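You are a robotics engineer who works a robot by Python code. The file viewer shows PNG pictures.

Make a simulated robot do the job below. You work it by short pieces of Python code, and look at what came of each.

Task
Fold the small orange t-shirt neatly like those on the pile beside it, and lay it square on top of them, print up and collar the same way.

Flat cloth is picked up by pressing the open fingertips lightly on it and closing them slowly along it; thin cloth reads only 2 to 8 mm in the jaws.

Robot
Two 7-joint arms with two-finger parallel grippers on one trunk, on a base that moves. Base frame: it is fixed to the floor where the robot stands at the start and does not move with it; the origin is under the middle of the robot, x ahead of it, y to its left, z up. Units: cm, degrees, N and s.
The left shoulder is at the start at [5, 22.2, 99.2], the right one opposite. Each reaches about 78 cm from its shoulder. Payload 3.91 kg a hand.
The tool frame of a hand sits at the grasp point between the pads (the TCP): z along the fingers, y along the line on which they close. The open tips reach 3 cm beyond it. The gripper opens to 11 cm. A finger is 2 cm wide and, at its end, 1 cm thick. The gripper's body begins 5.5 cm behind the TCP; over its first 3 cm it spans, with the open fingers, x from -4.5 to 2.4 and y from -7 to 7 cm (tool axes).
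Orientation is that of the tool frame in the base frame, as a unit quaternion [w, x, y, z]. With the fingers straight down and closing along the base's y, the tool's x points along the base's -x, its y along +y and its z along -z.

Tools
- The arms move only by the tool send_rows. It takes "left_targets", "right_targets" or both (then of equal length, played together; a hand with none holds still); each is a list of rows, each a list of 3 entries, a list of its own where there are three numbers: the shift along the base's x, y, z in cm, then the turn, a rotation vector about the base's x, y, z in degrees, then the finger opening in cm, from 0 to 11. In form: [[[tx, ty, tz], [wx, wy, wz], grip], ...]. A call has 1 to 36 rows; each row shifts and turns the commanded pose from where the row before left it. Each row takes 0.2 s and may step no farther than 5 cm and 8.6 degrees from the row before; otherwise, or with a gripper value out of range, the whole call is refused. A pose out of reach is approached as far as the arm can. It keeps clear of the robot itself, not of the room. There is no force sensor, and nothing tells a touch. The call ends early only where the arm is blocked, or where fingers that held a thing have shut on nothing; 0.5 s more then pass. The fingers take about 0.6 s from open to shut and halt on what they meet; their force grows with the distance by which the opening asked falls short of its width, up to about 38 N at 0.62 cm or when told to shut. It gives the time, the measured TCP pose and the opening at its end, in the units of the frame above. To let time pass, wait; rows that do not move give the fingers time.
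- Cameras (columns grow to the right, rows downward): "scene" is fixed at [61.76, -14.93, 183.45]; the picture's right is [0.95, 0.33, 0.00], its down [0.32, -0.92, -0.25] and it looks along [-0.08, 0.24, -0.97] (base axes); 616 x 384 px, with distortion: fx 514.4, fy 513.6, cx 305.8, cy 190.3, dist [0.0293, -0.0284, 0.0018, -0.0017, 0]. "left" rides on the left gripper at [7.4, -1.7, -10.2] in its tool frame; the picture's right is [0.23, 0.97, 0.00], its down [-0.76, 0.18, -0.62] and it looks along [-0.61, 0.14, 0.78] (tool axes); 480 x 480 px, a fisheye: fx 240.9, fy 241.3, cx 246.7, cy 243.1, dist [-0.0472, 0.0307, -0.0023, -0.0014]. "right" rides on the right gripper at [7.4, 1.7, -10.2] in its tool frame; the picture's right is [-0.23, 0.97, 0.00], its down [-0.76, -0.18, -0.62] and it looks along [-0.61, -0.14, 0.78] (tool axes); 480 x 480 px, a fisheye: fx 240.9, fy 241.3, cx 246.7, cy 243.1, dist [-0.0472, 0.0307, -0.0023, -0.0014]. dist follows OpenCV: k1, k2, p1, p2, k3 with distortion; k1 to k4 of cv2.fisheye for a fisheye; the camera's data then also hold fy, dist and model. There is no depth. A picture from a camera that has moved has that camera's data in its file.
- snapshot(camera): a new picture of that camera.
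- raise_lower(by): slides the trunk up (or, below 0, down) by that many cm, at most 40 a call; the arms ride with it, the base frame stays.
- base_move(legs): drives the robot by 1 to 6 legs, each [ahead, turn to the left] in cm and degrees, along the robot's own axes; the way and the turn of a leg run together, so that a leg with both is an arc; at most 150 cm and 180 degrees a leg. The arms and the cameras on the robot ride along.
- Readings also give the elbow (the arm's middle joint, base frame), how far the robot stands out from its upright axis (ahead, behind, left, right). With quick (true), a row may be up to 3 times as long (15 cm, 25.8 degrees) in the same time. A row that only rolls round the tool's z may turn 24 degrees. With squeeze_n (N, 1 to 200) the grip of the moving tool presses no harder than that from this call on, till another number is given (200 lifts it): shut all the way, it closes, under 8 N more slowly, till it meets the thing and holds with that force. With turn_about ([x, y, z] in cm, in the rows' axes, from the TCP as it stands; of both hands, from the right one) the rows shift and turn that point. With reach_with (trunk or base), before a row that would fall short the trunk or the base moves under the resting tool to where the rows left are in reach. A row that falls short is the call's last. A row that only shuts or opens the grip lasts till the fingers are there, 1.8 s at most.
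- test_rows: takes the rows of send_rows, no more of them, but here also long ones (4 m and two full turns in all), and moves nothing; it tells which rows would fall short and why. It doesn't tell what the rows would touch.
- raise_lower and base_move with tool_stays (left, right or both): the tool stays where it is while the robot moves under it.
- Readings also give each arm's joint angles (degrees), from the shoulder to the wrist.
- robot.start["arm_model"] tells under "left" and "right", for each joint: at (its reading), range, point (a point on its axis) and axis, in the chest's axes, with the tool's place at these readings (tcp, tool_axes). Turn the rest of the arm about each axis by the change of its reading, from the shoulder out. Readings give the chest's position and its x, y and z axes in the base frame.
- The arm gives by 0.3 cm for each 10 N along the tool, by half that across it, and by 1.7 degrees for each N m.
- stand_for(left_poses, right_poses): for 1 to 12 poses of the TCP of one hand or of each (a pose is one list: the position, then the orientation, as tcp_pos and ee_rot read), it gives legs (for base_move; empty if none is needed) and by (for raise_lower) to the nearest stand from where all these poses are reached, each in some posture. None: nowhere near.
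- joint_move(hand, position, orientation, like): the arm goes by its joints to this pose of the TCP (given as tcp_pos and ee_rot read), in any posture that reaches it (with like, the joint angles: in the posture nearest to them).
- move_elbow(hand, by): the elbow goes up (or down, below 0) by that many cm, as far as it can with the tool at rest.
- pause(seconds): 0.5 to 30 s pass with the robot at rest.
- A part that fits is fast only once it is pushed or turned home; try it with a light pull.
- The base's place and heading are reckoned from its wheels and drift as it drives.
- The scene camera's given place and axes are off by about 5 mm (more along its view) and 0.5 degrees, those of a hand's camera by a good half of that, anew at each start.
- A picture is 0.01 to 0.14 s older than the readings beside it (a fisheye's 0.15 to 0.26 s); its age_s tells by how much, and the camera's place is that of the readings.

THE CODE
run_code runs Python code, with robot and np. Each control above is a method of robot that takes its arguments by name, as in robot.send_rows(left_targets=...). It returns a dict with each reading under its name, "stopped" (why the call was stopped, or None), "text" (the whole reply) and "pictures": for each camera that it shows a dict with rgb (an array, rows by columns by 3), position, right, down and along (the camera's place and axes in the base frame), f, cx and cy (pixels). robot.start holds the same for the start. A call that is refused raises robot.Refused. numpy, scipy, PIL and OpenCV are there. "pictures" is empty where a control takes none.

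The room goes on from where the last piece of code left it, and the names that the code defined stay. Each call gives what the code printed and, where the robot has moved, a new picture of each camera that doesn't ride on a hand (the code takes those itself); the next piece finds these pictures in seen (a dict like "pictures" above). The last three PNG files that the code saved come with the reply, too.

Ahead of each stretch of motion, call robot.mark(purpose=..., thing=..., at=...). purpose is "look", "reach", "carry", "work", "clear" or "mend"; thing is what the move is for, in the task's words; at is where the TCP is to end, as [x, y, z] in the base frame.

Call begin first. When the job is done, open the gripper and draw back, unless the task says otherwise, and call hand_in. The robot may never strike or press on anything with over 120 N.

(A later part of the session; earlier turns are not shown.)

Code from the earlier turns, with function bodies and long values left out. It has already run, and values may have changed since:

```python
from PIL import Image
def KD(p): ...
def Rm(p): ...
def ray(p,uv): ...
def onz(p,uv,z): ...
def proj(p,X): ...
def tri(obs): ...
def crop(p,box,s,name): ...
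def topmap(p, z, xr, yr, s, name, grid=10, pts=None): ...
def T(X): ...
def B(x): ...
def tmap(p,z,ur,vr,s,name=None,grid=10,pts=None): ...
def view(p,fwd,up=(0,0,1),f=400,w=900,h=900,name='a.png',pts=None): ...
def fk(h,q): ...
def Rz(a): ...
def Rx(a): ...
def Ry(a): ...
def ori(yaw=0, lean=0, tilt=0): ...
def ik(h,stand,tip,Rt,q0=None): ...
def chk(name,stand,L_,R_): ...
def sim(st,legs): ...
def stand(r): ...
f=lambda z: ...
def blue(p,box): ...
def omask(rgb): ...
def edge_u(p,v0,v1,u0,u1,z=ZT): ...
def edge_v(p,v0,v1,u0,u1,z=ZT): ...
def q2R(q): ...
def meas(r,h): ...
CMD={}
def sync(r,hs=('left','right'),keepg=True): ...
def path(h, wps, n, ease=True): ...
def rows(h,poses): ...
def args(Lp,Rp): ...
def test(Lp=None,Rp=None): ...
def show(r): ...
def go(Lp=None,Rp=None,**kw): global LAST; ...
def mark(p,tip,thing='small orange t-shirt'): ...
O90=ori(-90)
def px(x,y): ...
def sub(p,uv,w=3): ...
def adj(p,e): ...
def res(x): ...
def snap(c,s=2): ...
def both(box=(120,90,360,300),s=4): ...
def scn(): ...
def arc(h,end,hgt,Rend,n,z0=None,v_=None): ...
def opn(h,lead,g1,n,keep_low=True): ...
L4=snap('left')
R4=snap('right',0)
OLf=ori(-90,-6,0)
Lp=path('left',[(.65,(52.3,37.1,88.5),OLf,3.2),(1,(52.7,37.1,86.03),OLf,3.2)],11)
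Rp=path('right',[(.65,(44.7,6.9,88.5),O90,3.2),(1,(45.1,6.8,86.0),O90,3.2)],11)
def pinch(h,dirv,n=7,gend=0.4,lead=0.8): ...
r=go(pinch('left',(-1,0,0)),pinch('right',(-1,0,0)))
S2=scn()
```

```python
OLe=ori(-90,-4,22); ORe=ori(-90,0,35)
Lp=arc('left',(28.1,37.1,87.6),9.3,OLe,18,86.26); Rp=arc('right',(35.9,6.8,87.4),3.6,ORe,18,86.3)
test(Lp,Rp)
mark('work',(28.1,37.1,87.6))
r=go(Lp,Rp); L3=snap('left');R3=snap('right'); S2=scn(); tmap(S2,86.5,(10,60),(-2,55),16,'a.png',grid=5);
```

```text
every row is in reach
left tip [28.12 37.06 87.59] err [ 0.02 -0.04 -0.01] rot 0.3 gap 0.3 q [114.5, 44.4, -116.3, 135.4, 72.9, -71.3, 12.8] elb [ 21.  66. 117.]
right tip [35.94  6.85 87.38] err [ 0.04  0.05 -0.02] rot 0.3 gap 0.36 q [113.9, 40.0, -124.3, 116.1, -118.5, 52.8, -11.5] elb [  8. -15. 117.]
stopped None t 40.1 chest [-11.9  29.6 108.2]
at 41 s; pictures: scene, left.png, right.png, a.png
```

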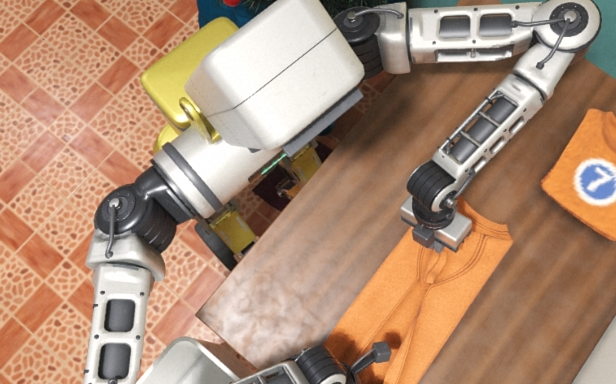

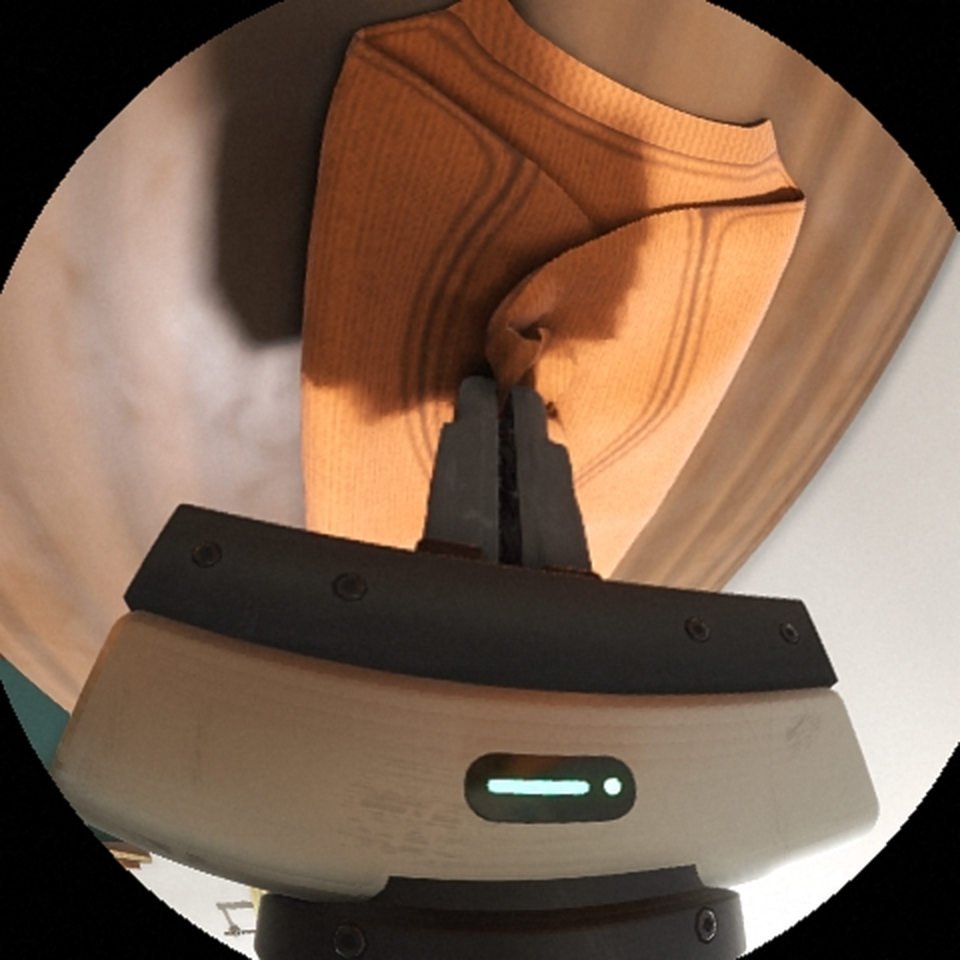

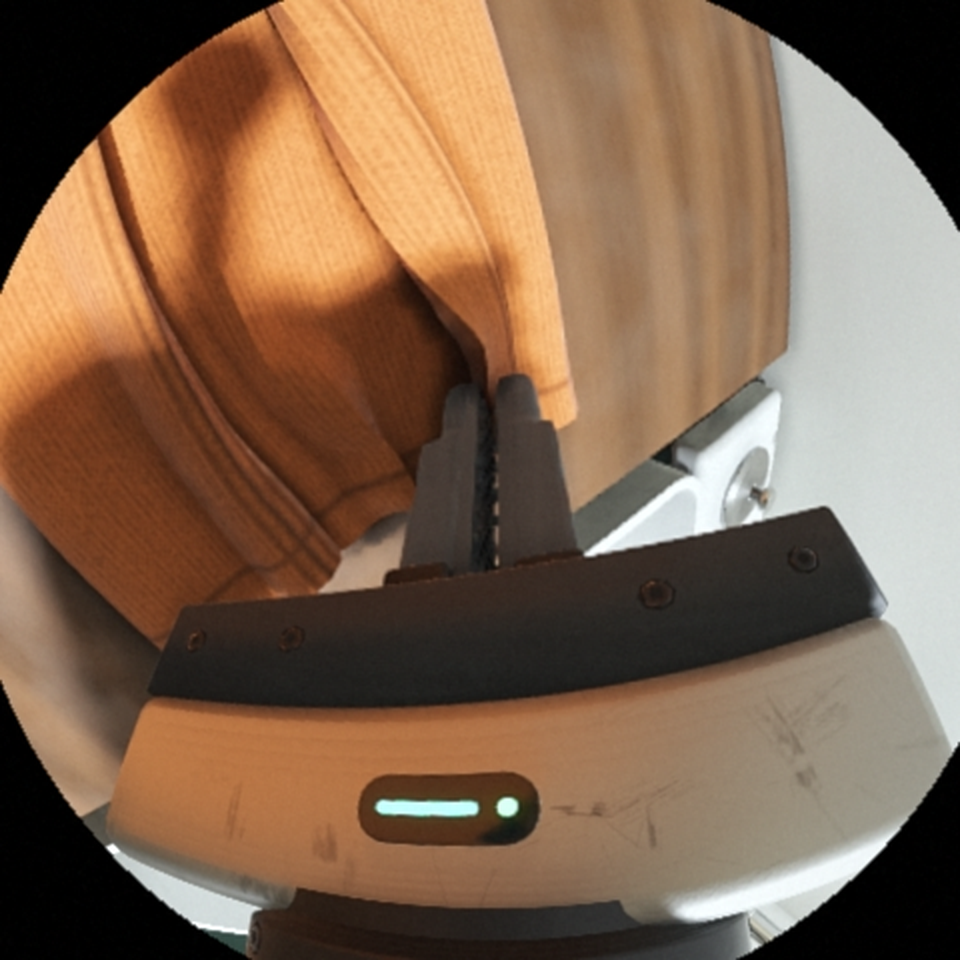

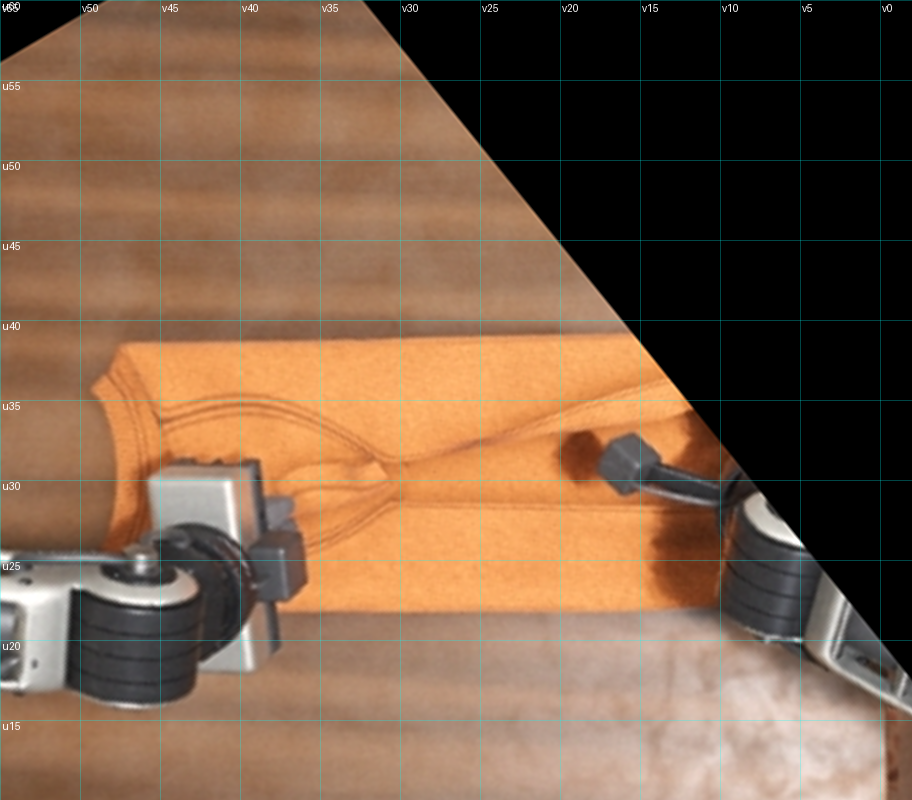

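```python
mark('clear',(22,36,94))
def seq(h,*fs):
    keep=CMD[h]; out=[]
    for f in fs:
        p=f(); out+=p; CMD[h]=(np.array(p[-1][0],float),p[-1][1],p[-1][2])
    CMD[h]=keep; return out
Lp=seq('left',lambda:opn('left',(-1,0,0),2.6,3),lambda:path('left',[(.25,(26.6,36.7,87.6),ori(-90,-3,9),2.6),(.7,(22.4,35.6,87.7),ori(-90,-2,0),2.6),(1,(22,35,92),ori(-90,0,0),2.6)],10,ease=False))
Rp=seq('right',lambda:opn('right',(-1,0,0),2.6,3),lambda:path('right',[(.7,(30.2,6.8,88.2),ori(-90,0,14),2.6),(1,(29.5,6.8,92),ori(-90,0,5),2.6)],10,ease=False))
test(Lp,Rp)
r=go(Lp,Rp); L3=snap('left');R3=snap('right'); S2=scn(); tmap(S2,86.5,(10,50),(-2,55),16,'a.png',grid=5);
```

```text
every row is in reach
left tip [22.03 35.02 92.02] err [0.03 0.02 0.02] rot 0.2 gap 2.57 q [117.9, 38.2, -106.9, 126.0, 108.4, -78.5, 2.6] elb [ 22.  63. 119.]
right tip [29.5   6.85 92.02] err [-0.    0.05  0.02] rot 0.3 gap 2.64 q [120.2, 37.0, -117.8, 104.6, -72.4, 73.5, -39.8] elb [  8. -13. 120.]
stopped None t 44.8 chest [-11.9  29.6 108.2]
at 45 s; pictures: scene, left.png, right.png, a.png
```

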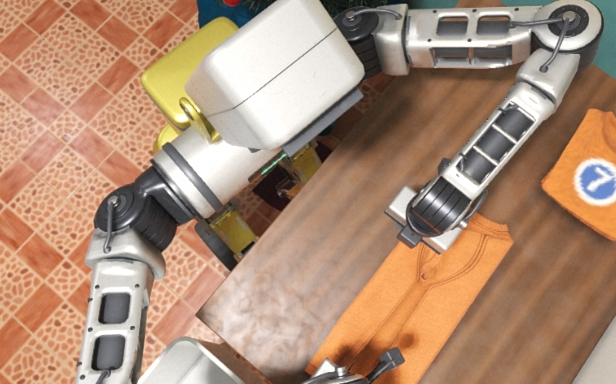

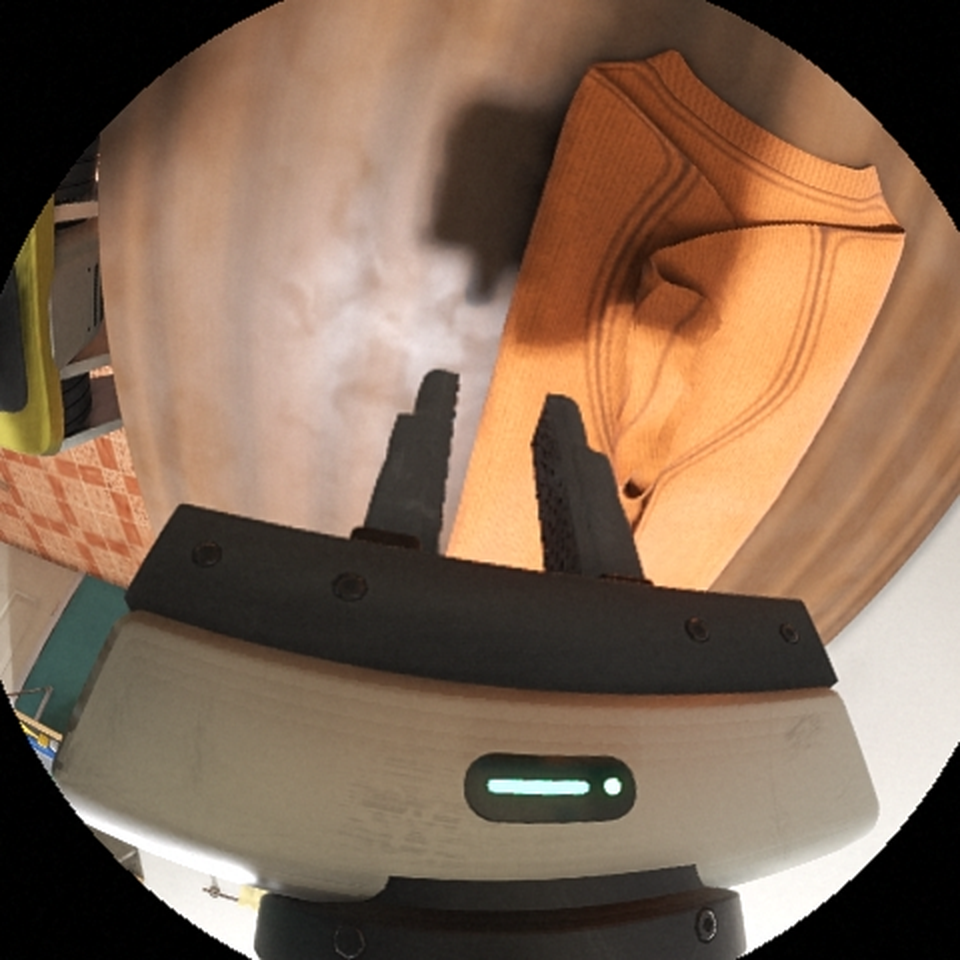

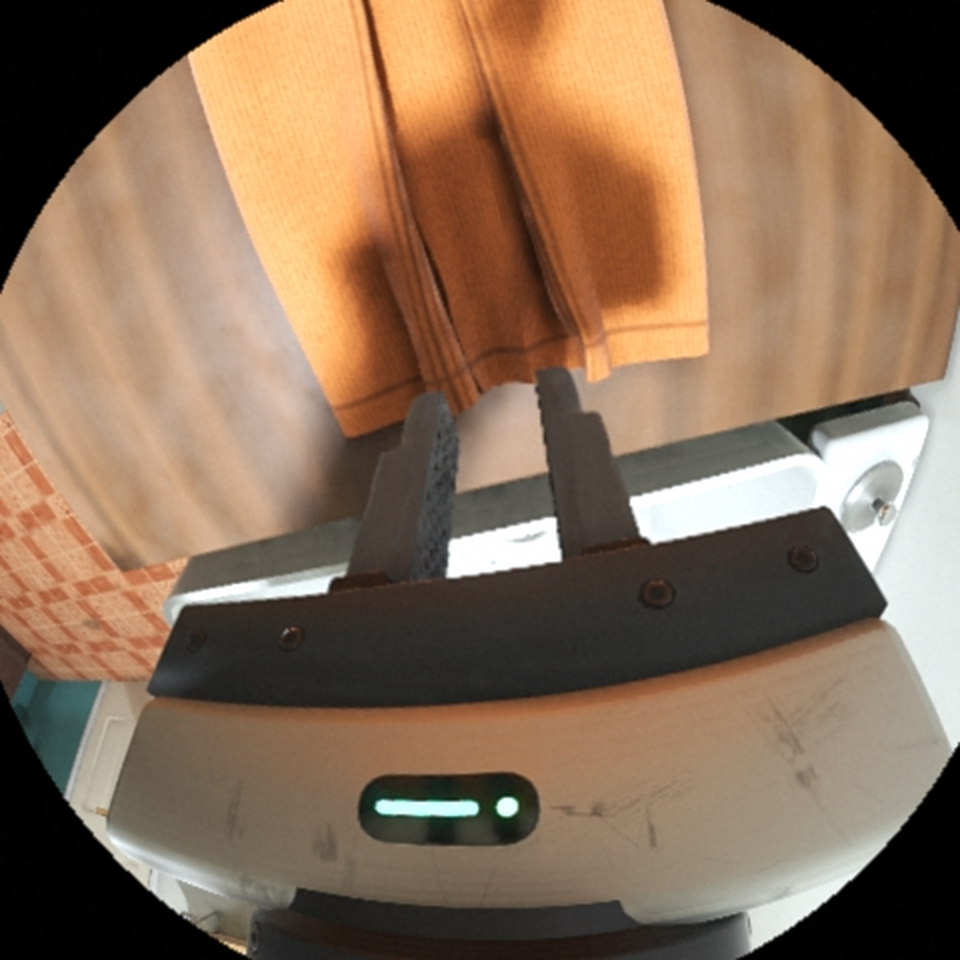

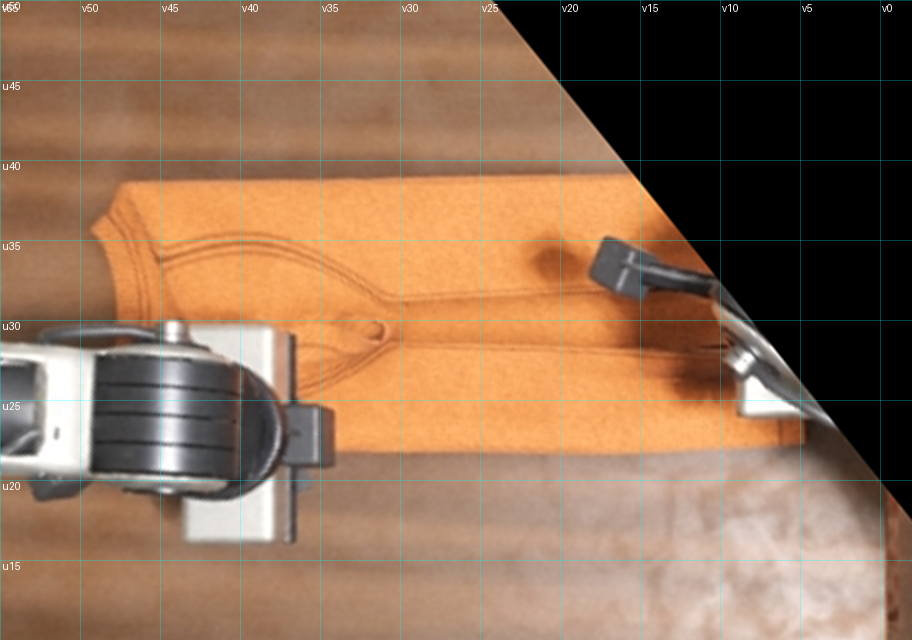

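```python
crop(L3,(270,90,410,280),6,'a.png')
tmap(L3,87.3,(18,42),(24,52),34,'b.png',grid=2)
crop(S2,(400,225,470,305),12,'c.png')
```

```text
at 45 s; pictures: a.png, b.png, c.png
```

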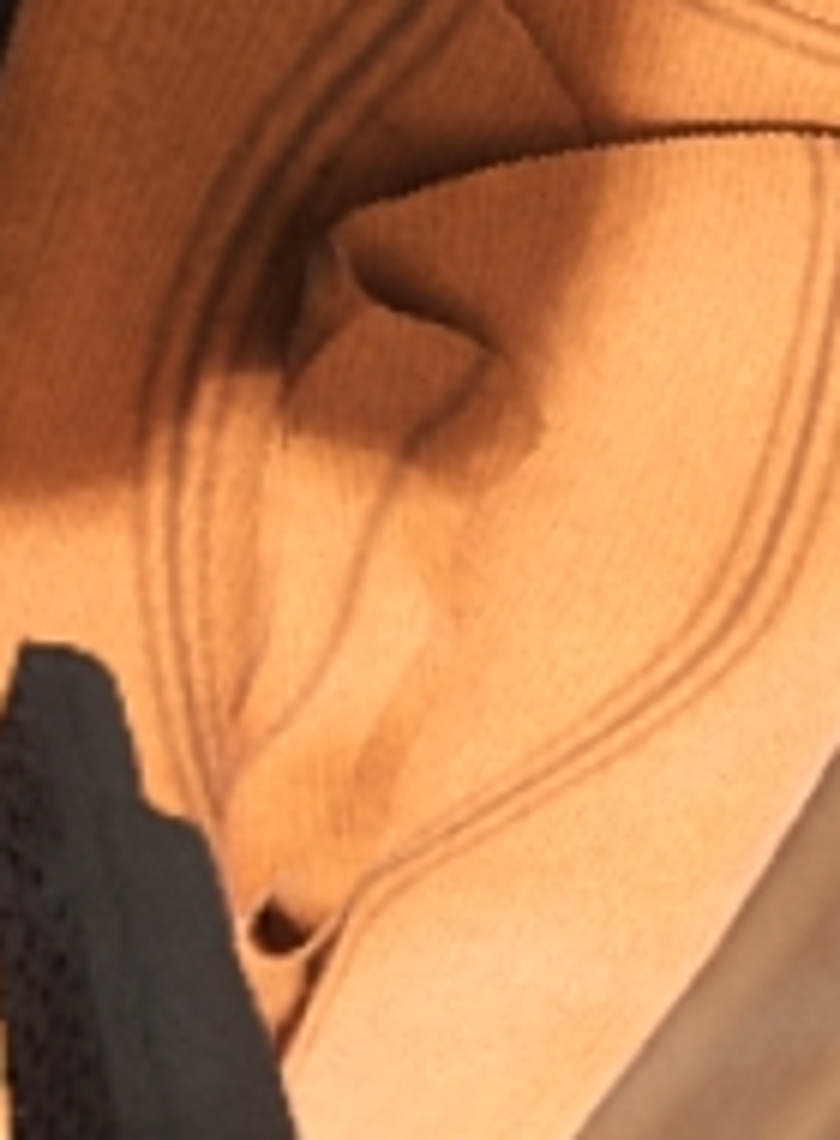

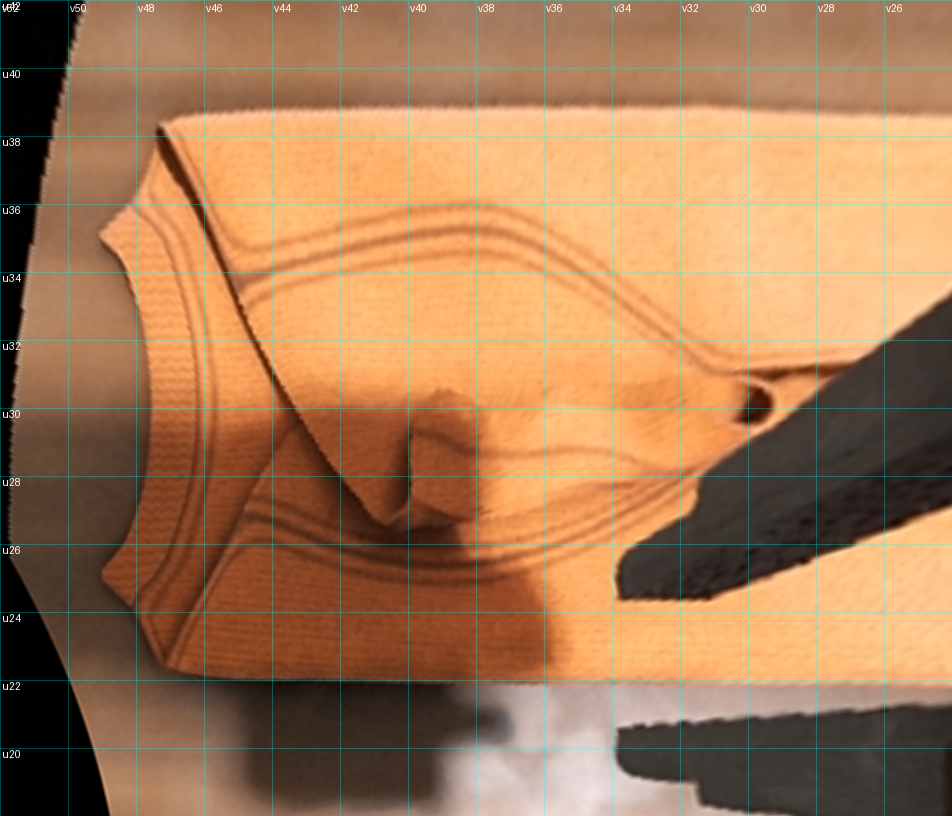

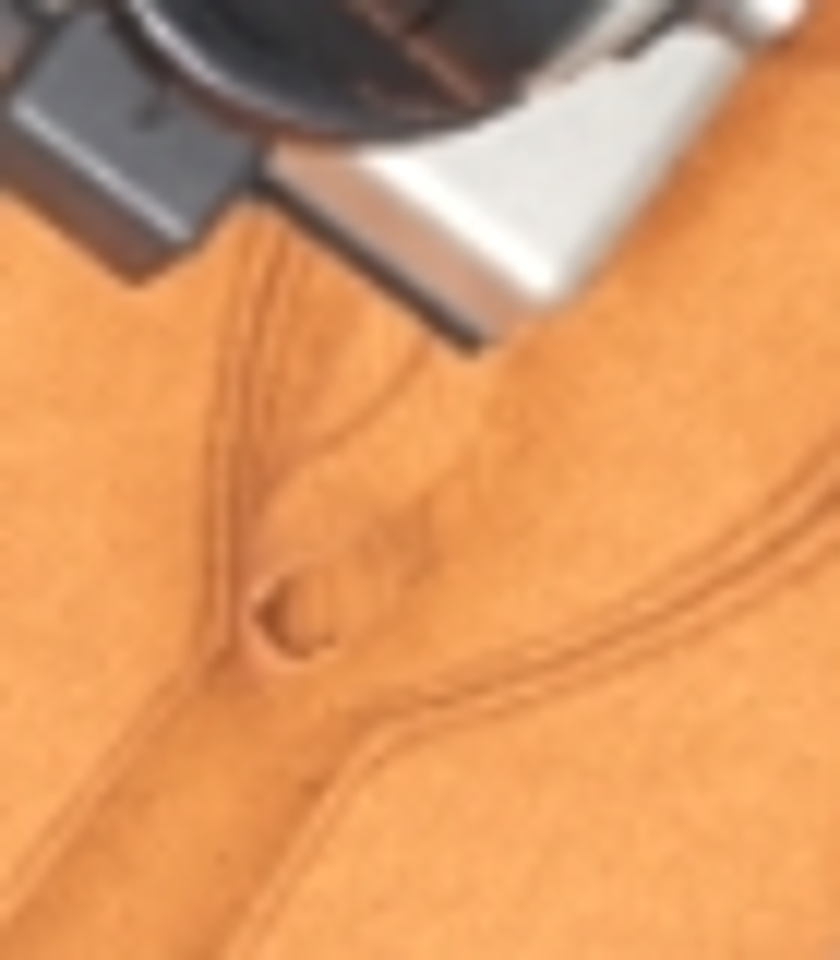

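```python
O0=ori(0); O180=ori(-180)
Lp=seq('left',lambda:path('left',[(.8,(31.8,36.6,90.0),O0,2.2),(1,(31.8,36.6,87.35),O0,2.2)],17),
  lambda:path('left',[(1,(22.3,36.0,87.25),ori(0,0,4),2.2)],10,ease=False),
  lambda:path('left',[(1,(20.5,34,93),ori(0,0,10),2.8)],4,ease=False))
Rp=path('right',[(1,(37.2,7.2,92),O180,2.8)],17); Rp+=[Rp[-1]]*14
test(Lp,Rp)
mark('mend',(22.3,36,87.3),'sleeve of the small orange t-shirt')
r=go(Lp,Rp); L3=snap('left');R3=snap('right'); S2=scn(); tmap(L3,87,(15,45),(20,55),26,'a.png',grid=2);
```

```text
every row is in reach
Traceback (most recent call last):
  File "code30", line 9, in <module>
    r=go(Lp,Rp); L3=snap('left');R3=snap('right'); S2=scn(); tmap(L3,87,(15,45),(20,55),26,'a.png',grid=2);
  File "code11", line 39, in go
    r=robot.send_rows(**args(Lp,Rp),**kw); LAST=r
Refused: row 8 steps farther than a row can; nothing moved
at 45 s; pictures: scene
```

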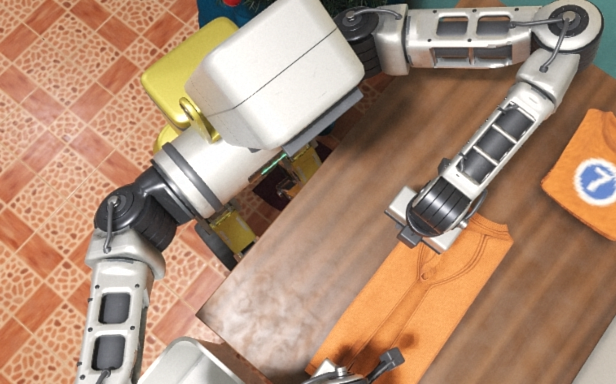

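```python
def lim(Lp=None,Rp=None):
    for k,v in args(Lp,Rp).items(): print(k,len(v),'max step',max(np.linalg.norm(x[0]) for x in v).round(2),max(np.linalg.norm(x[1]) for x in v).round(2))
Lp=seq('left',lambda:path('left',[(.8,(31.8,36.6,90.0),O0,2.2),(1,(31.8,36.6,87.35),O0,2.2)],19),
  lambda:path('left',[(1,(22.3,36.0,87.25),ori(0,0,4),2.2)],10,ease=False),
  lambda:path('left',[(1,(20.5,34,93),ori(0,0,10),2.8)],4,ease=False))
Rp=path('right',[(1,(37.2,7.2,92),O180,2.8)],19); Rp+=[Rp[-1]]*14
lim(Lp,Rp)
r=go(Lp,Rp); L3=snap('left');R3=snap('right'); S2=scn(); tmap(L3,87,(15,45),(20,55),26,'a.png',grid=2);
```

```text
left_targets 33 max step 1.61 7.94
right_targets 33 max step 0.56 6.36
left tip [20.52 34.09 92.99] err [ 0.02  0.09 -0.01] rot 0.3 gap 2.9 q [130.3, 32.3, -113.4, 134.1, 105.2, -70.0, 103.5] elb [ 20.  61. 124.]
right tip [37.27  7.22 91.96] err [ 0.07  0.02 -0.04] rot 0.2 gap 2.64 q [118.0, 20.9, -125.5, 76.4, -57.6, 74.6, 32.6] elb [ 13.  -7. 120.]
stopped None t 51.8 chest [-11.9  29.7 108.2]
at 52 s; pictures: scene, left.png, right.png, a.png
```

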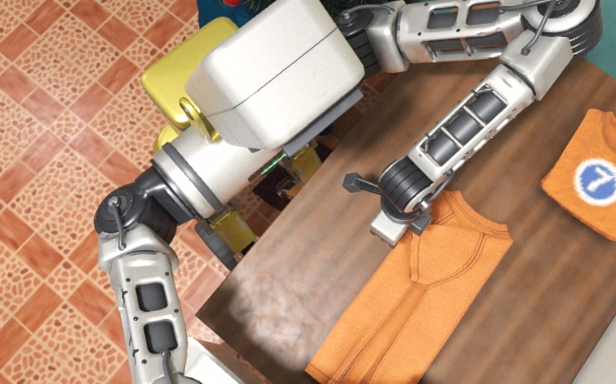

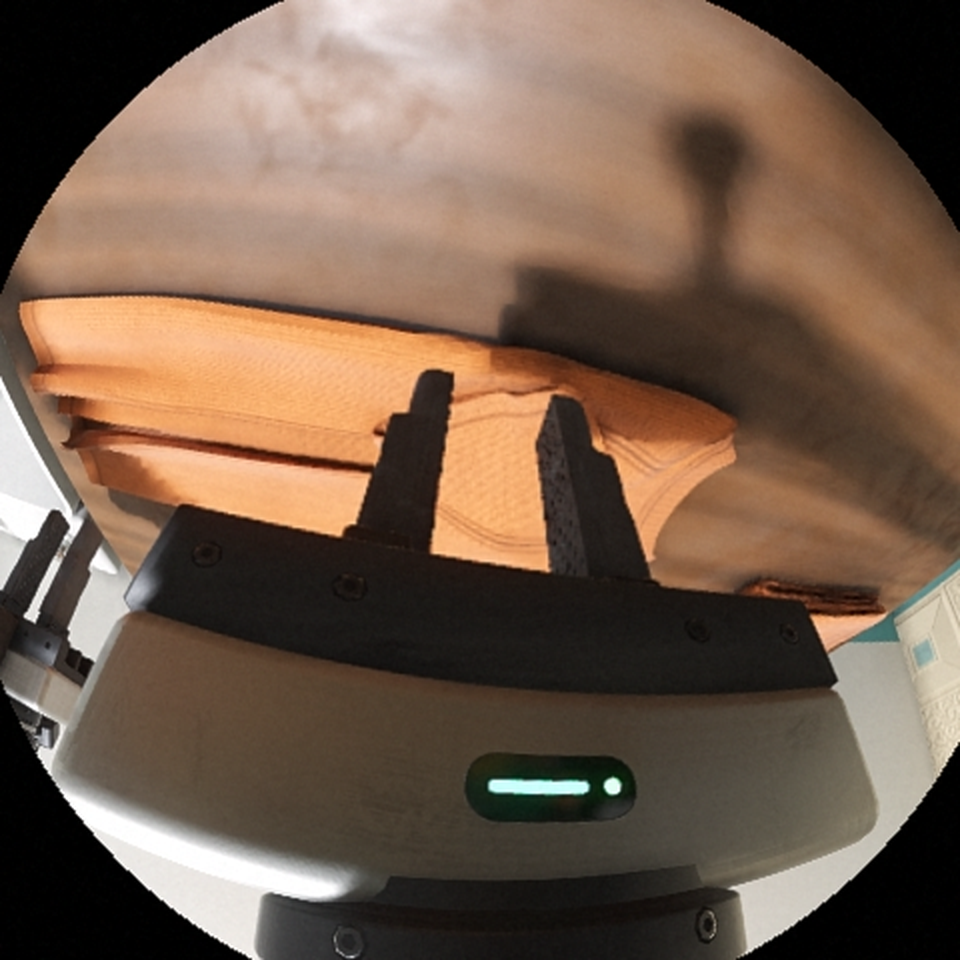

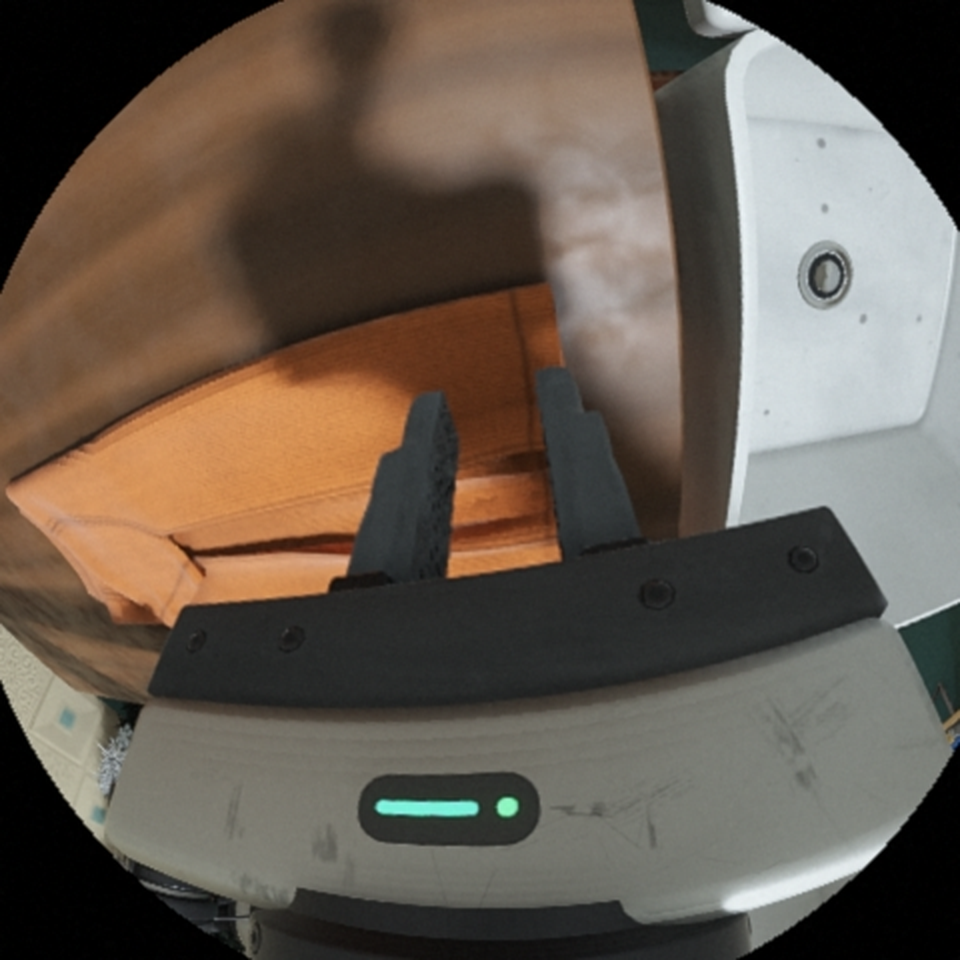

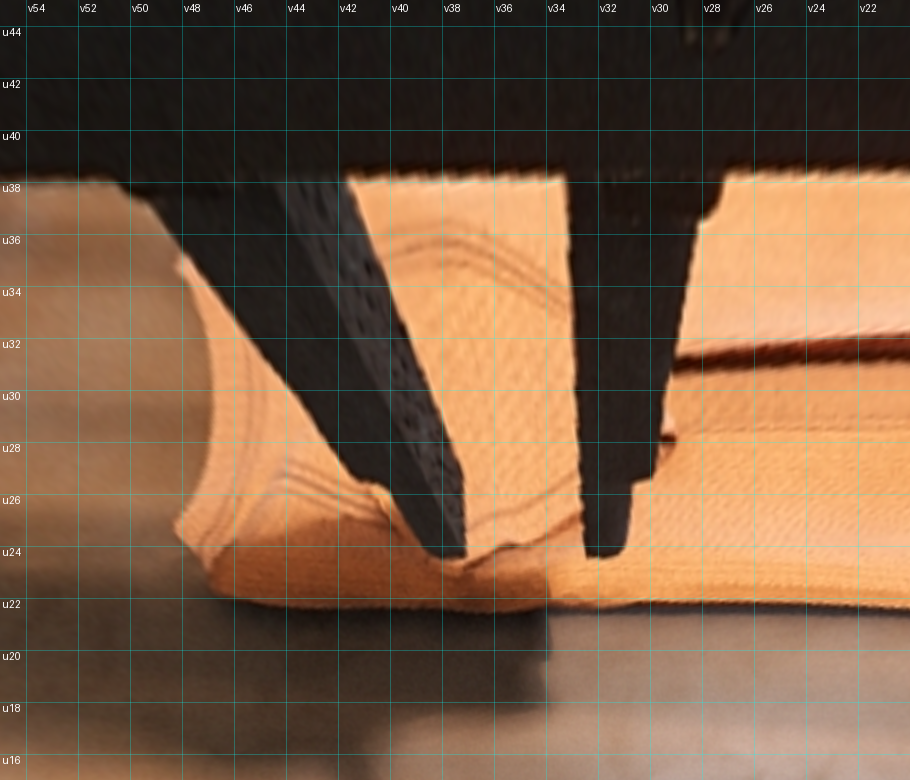

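```python
ims=[tmap(p,86.6,(17,44),(-1,22),24,grid=2) for p in (S2,R3,L3)]
c_=Image.new('RGB',(sum(i.width for i in ims),ims[0].height)); x=0
for i in ims: c_.paste(i,(x,0)); x+=i.width
c_.save('a.png')
print('R hem',edge_v(R3,3,6,37,38.5,86.6),'far',edge_u(R3,6,9,37.5,41,86.5),'S hem',edge_v(S2,3,6,23,24.5,86.6),'near',edge_u(S2,7,9,20,24,86.5),'L',edge_v(L3,2,6,23,24.5,86.6),edge_u(L3,6,9,20,24,86.5))
for tl in (12,20,28):
  for tr in (0,-8):
    Lp=path('left',[(.7,(23.5,8.5,91),ori(0,0,tl),2.9),(1,(23.9,6.8,86.4),ori(0,0,tl),2.9)],14); Rp=path('right',[(1,(37.2,6.8,86.4),ori(-180,0,tr),2.9)],14)
    print(tl,tr,end=' '); test(Lp,Rp)
```

```text
R hem 4.87 far 39.25 S hem 4.76 near 22.07 L 3.81 22.26
12 0 every row is in reach
12 -8 every row is in reach
20 0 every row is in reach
20 -8 every row is in reach
28 0 every row is in reach
28 -8 every row is in reach
at 52 s; pictures: scene, a.png
```

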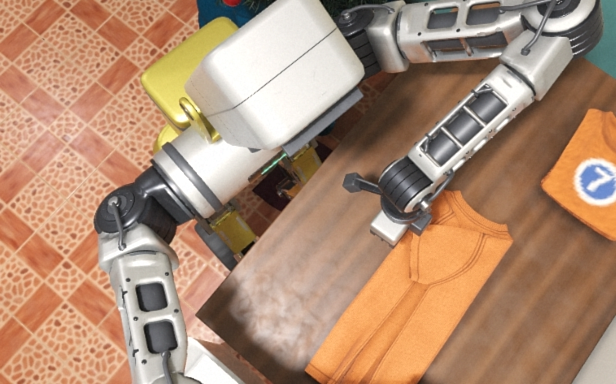

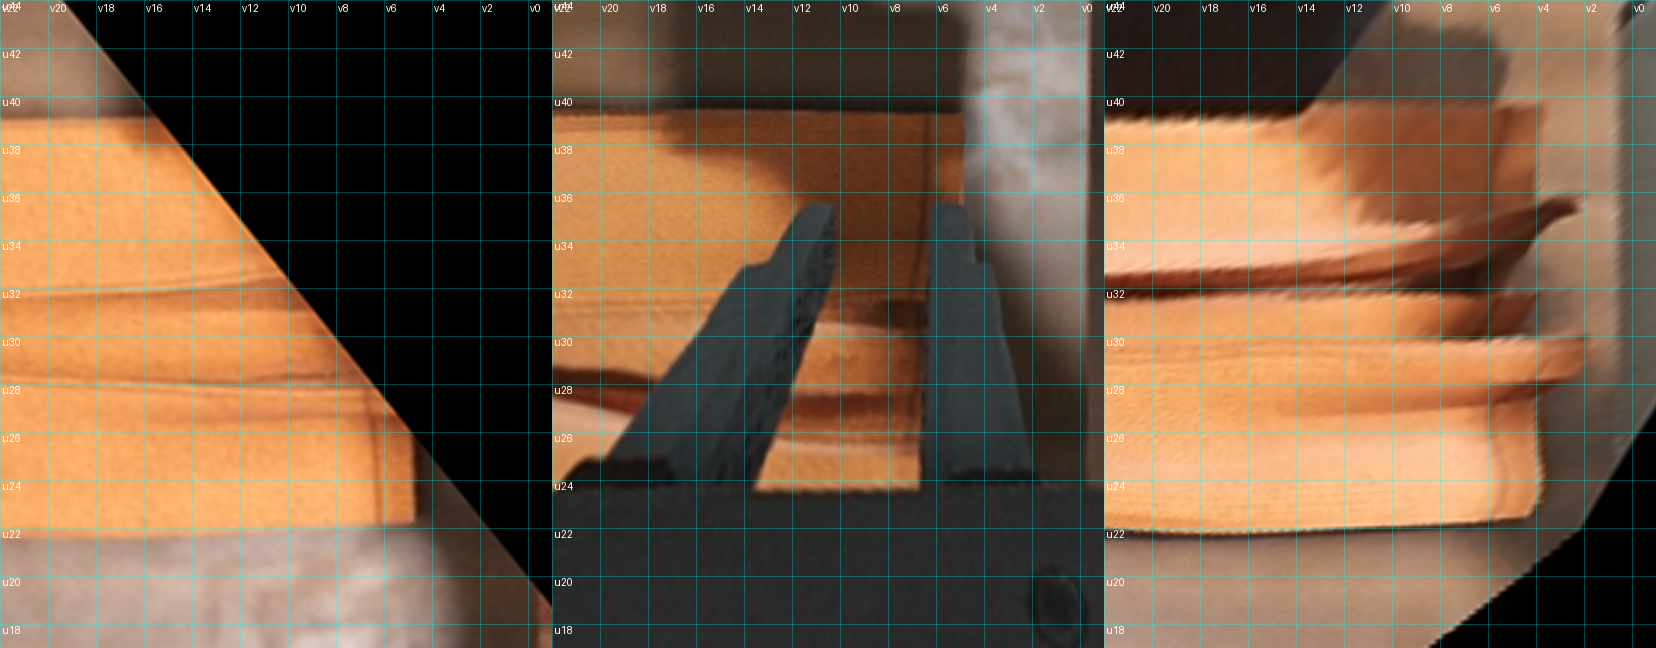

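```python
OLh=ori(0,0,16); ORh=ori(-180,0,-2)
Lp=path('left',[(.72,(23.6,8.3,90.5),OLh,3.0),(1,(24.3,6.95,86.35),OLh,3.0)],15); Rp=path('right',[(.72,(37.3,7.0,89.5),ORh,3.0),(1,(37.3,6.95,86.3),ORh,3.0)],15)
lim(Lp,Rp); mark('reach',(24.3,6.95,86.35))
r=go(Lp,Rp); L3=snap('left');R3=snap('right')
```

```text
left_targets 15 max step 3.49 0.74
right_targets 15 max step 0.77 0.25
left tip [24.32  7.01 86.5 ] err [0.02 0.06 0.15] rot 0.4 gap 2.9 q [110.0, -20.0, -110.3, 76.2, 99.5, -72.7, 103.6] elb [ 20.  34. 117.]
right tip [37.35  7.04 86.58] err [0.05 0.09 0.28] rot 0.4 gap 2.94 q [111.4, 20.1, -125.8, 74.8, -60.8, 71.7, 32.7] elb [ 14.  -6. 117.]
stopped None t 55.3 chest [-12.   29.7 108.1]
at 55 s; pictures: scene, left.png, right.png
```

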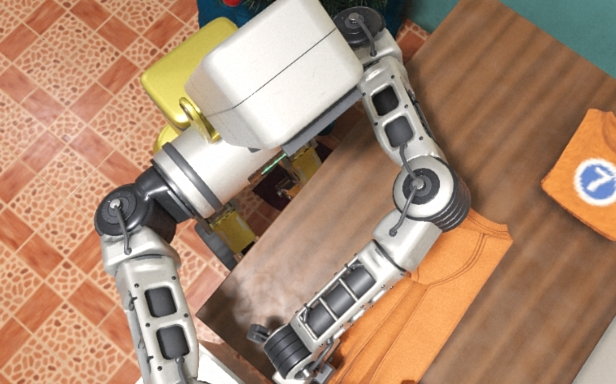

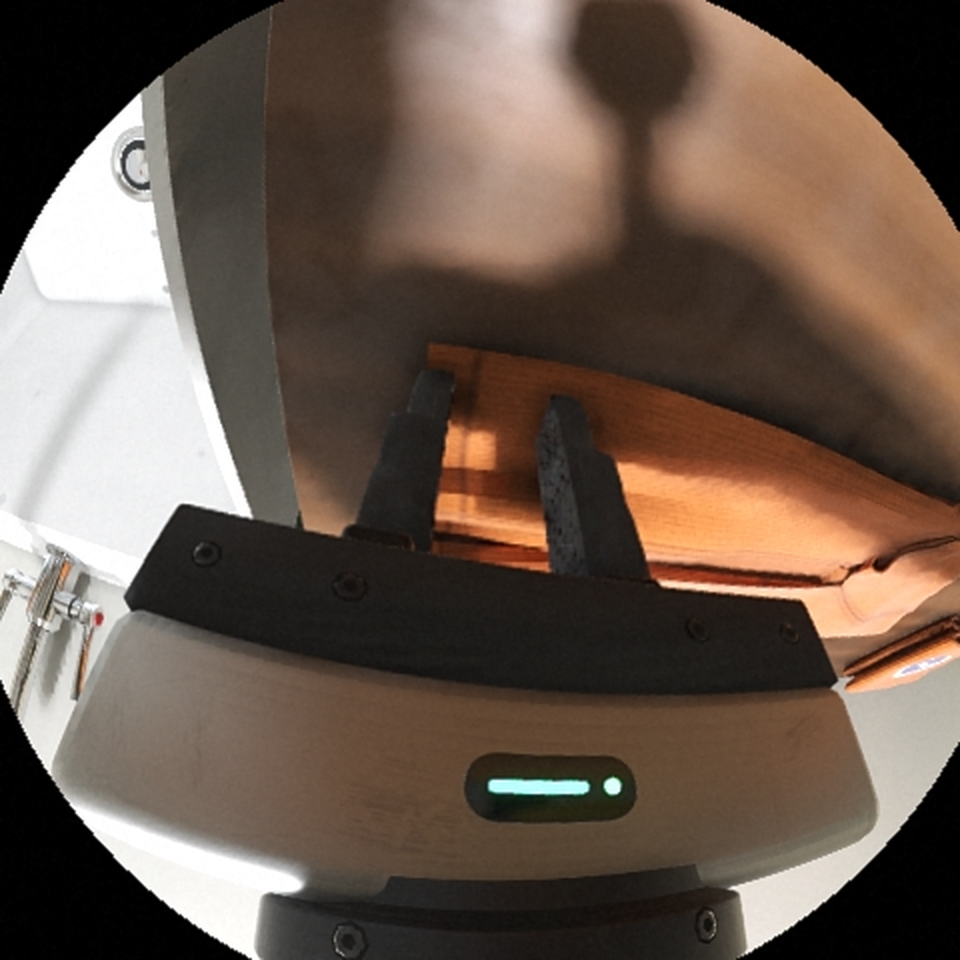

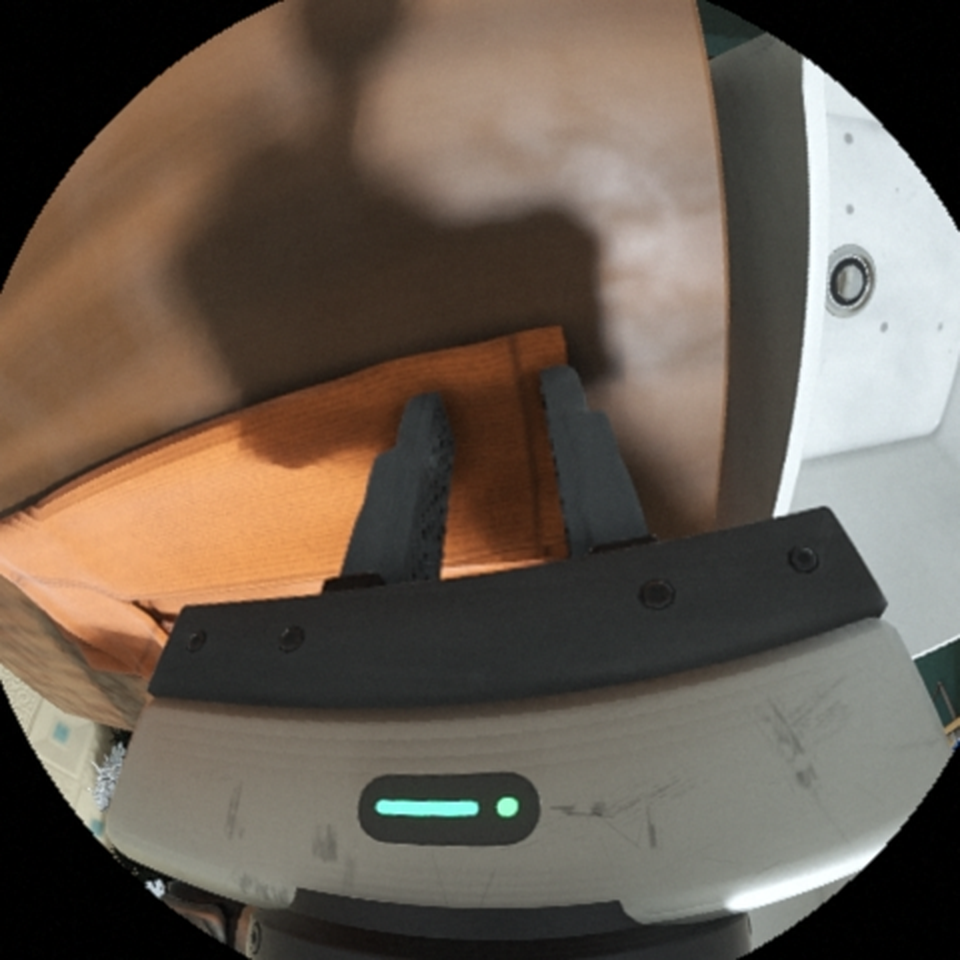

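```python
CMD_=CMD['left']
Lp=[(t+[0,0,-0.1],Rr,g) for t,Rr,g in pinch('left',(0,1,0),gend=0.7)]; Rp=pinch('right',(0,1,0),gend=0.7)
mark('work',(24.3,8.1,86.3))
r=go(Lp,Rp); L3,R3=both()
```

```text
left tip [24.34  8.17 86.48] err [0.04 0.07 0.23] rot 0.3 gap 0.23 q [110.5, -17.8, -110.4, 79.8, 98.8, -72.2, 104.9] elb [ 21.  35. 117.]
right tip [37.39  8.15 86.53] err [0.09 0.05 0.23] rot 0.3 gap 0.36 q [111.0, 18.7, -125.4, 74.2, -60.4, 71.9, 33.9] elb [ 14.  -6. 117.]
stopped None t 57.8 chest [-12.   29.7 108.1]
at 58 s; pictures: scene, hands.png
```

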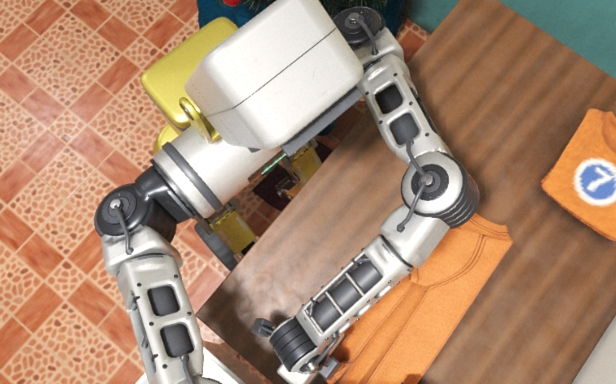

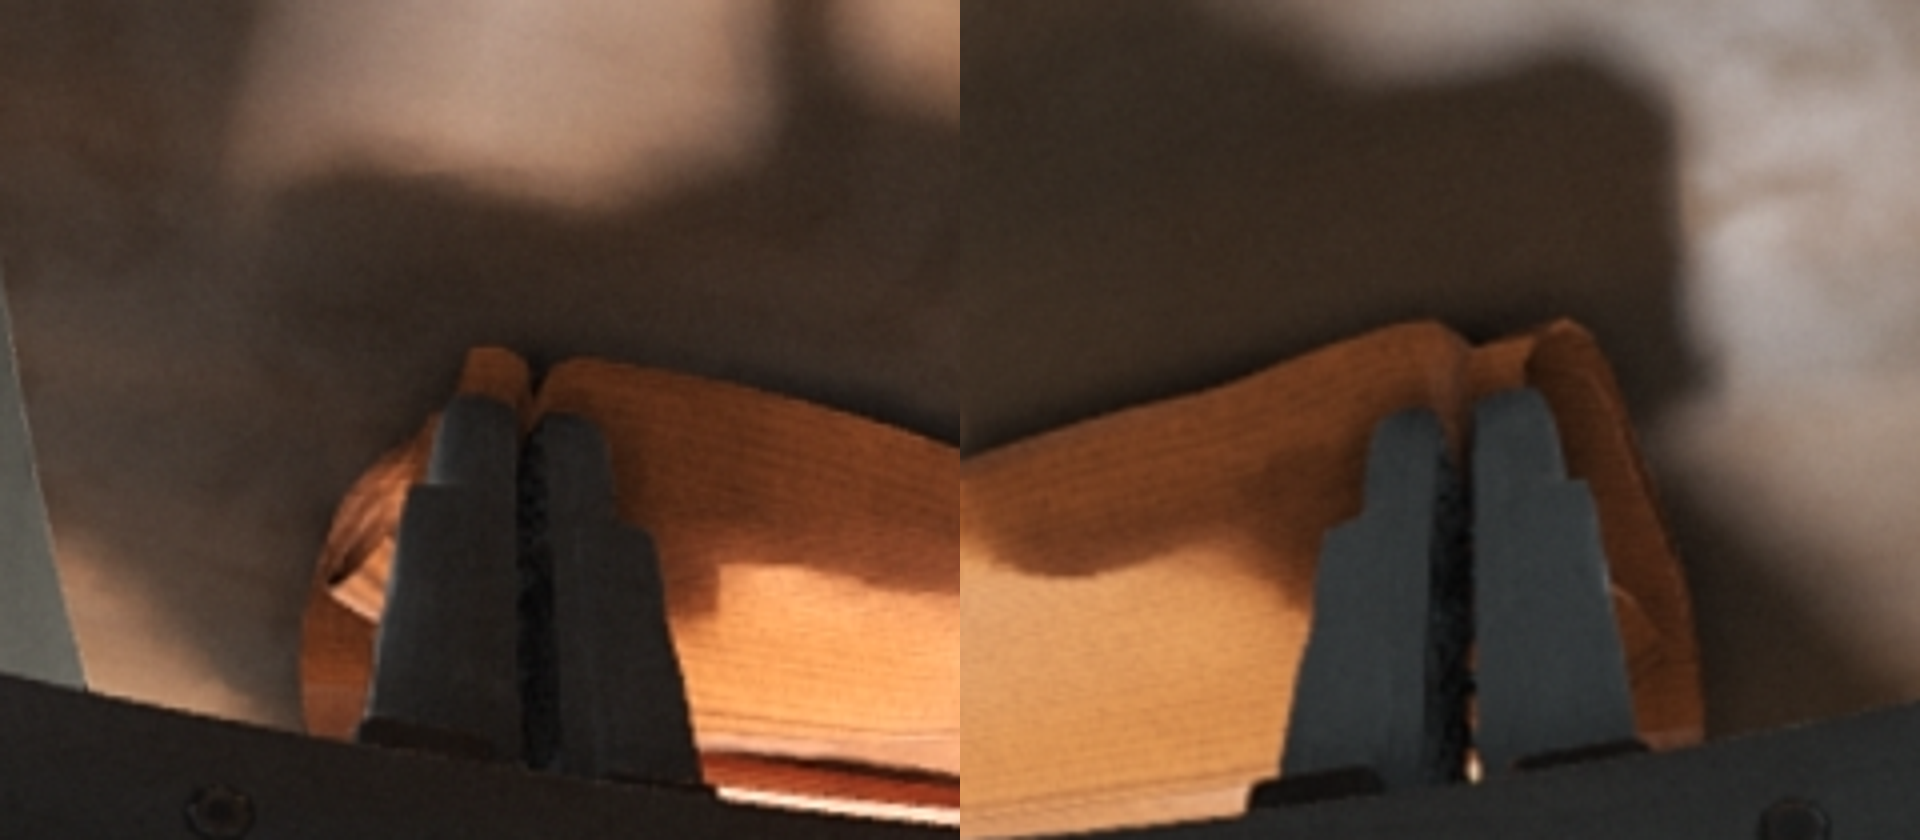

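```python
S2=scn(); print('collar',edge_v(S2,46,50,29.5,31.5,86.3))
OLe=ori(0,-32,16); ORe=ori(-180,-25,4)
AL=arc('left',(24.0,42.7,88.0),14.5,OLe,26,86.5); AR=arc('right',(37.0,42.7,88.0),14.5,ORe,26,86.55)
test(AL[:12],AR[:12])
mark('work',(24,42.7,88))
r=go(AL[:11],AR[:11]); L3=snap('left');R3=snap('right')
```

```text
collar 47.6
every row is in reach
left tip [ 24.21  20.63 100.87] err [ 0.02  0.02 -0.02] rot 0.2 gap 0.23 q [124.9, 19.0, -97.1, 113.4, 103.8, -72.5, 102.2] elb [ 22.  54. 124.]
right tip [ 37.27  20.53 100.9 ] err [ 0.07 -0.09 -0.01] rot 0.4 gap 0.36 q [122.7, -3.7, -117.2, 58.2, -54.7, 92.2, 42.5] elb [ 15.   6. 123.]
stopped None t 62.2 chest [-11.9  29.6 108.1]
at 63 s; pictures: scene, left.png, right.png
```

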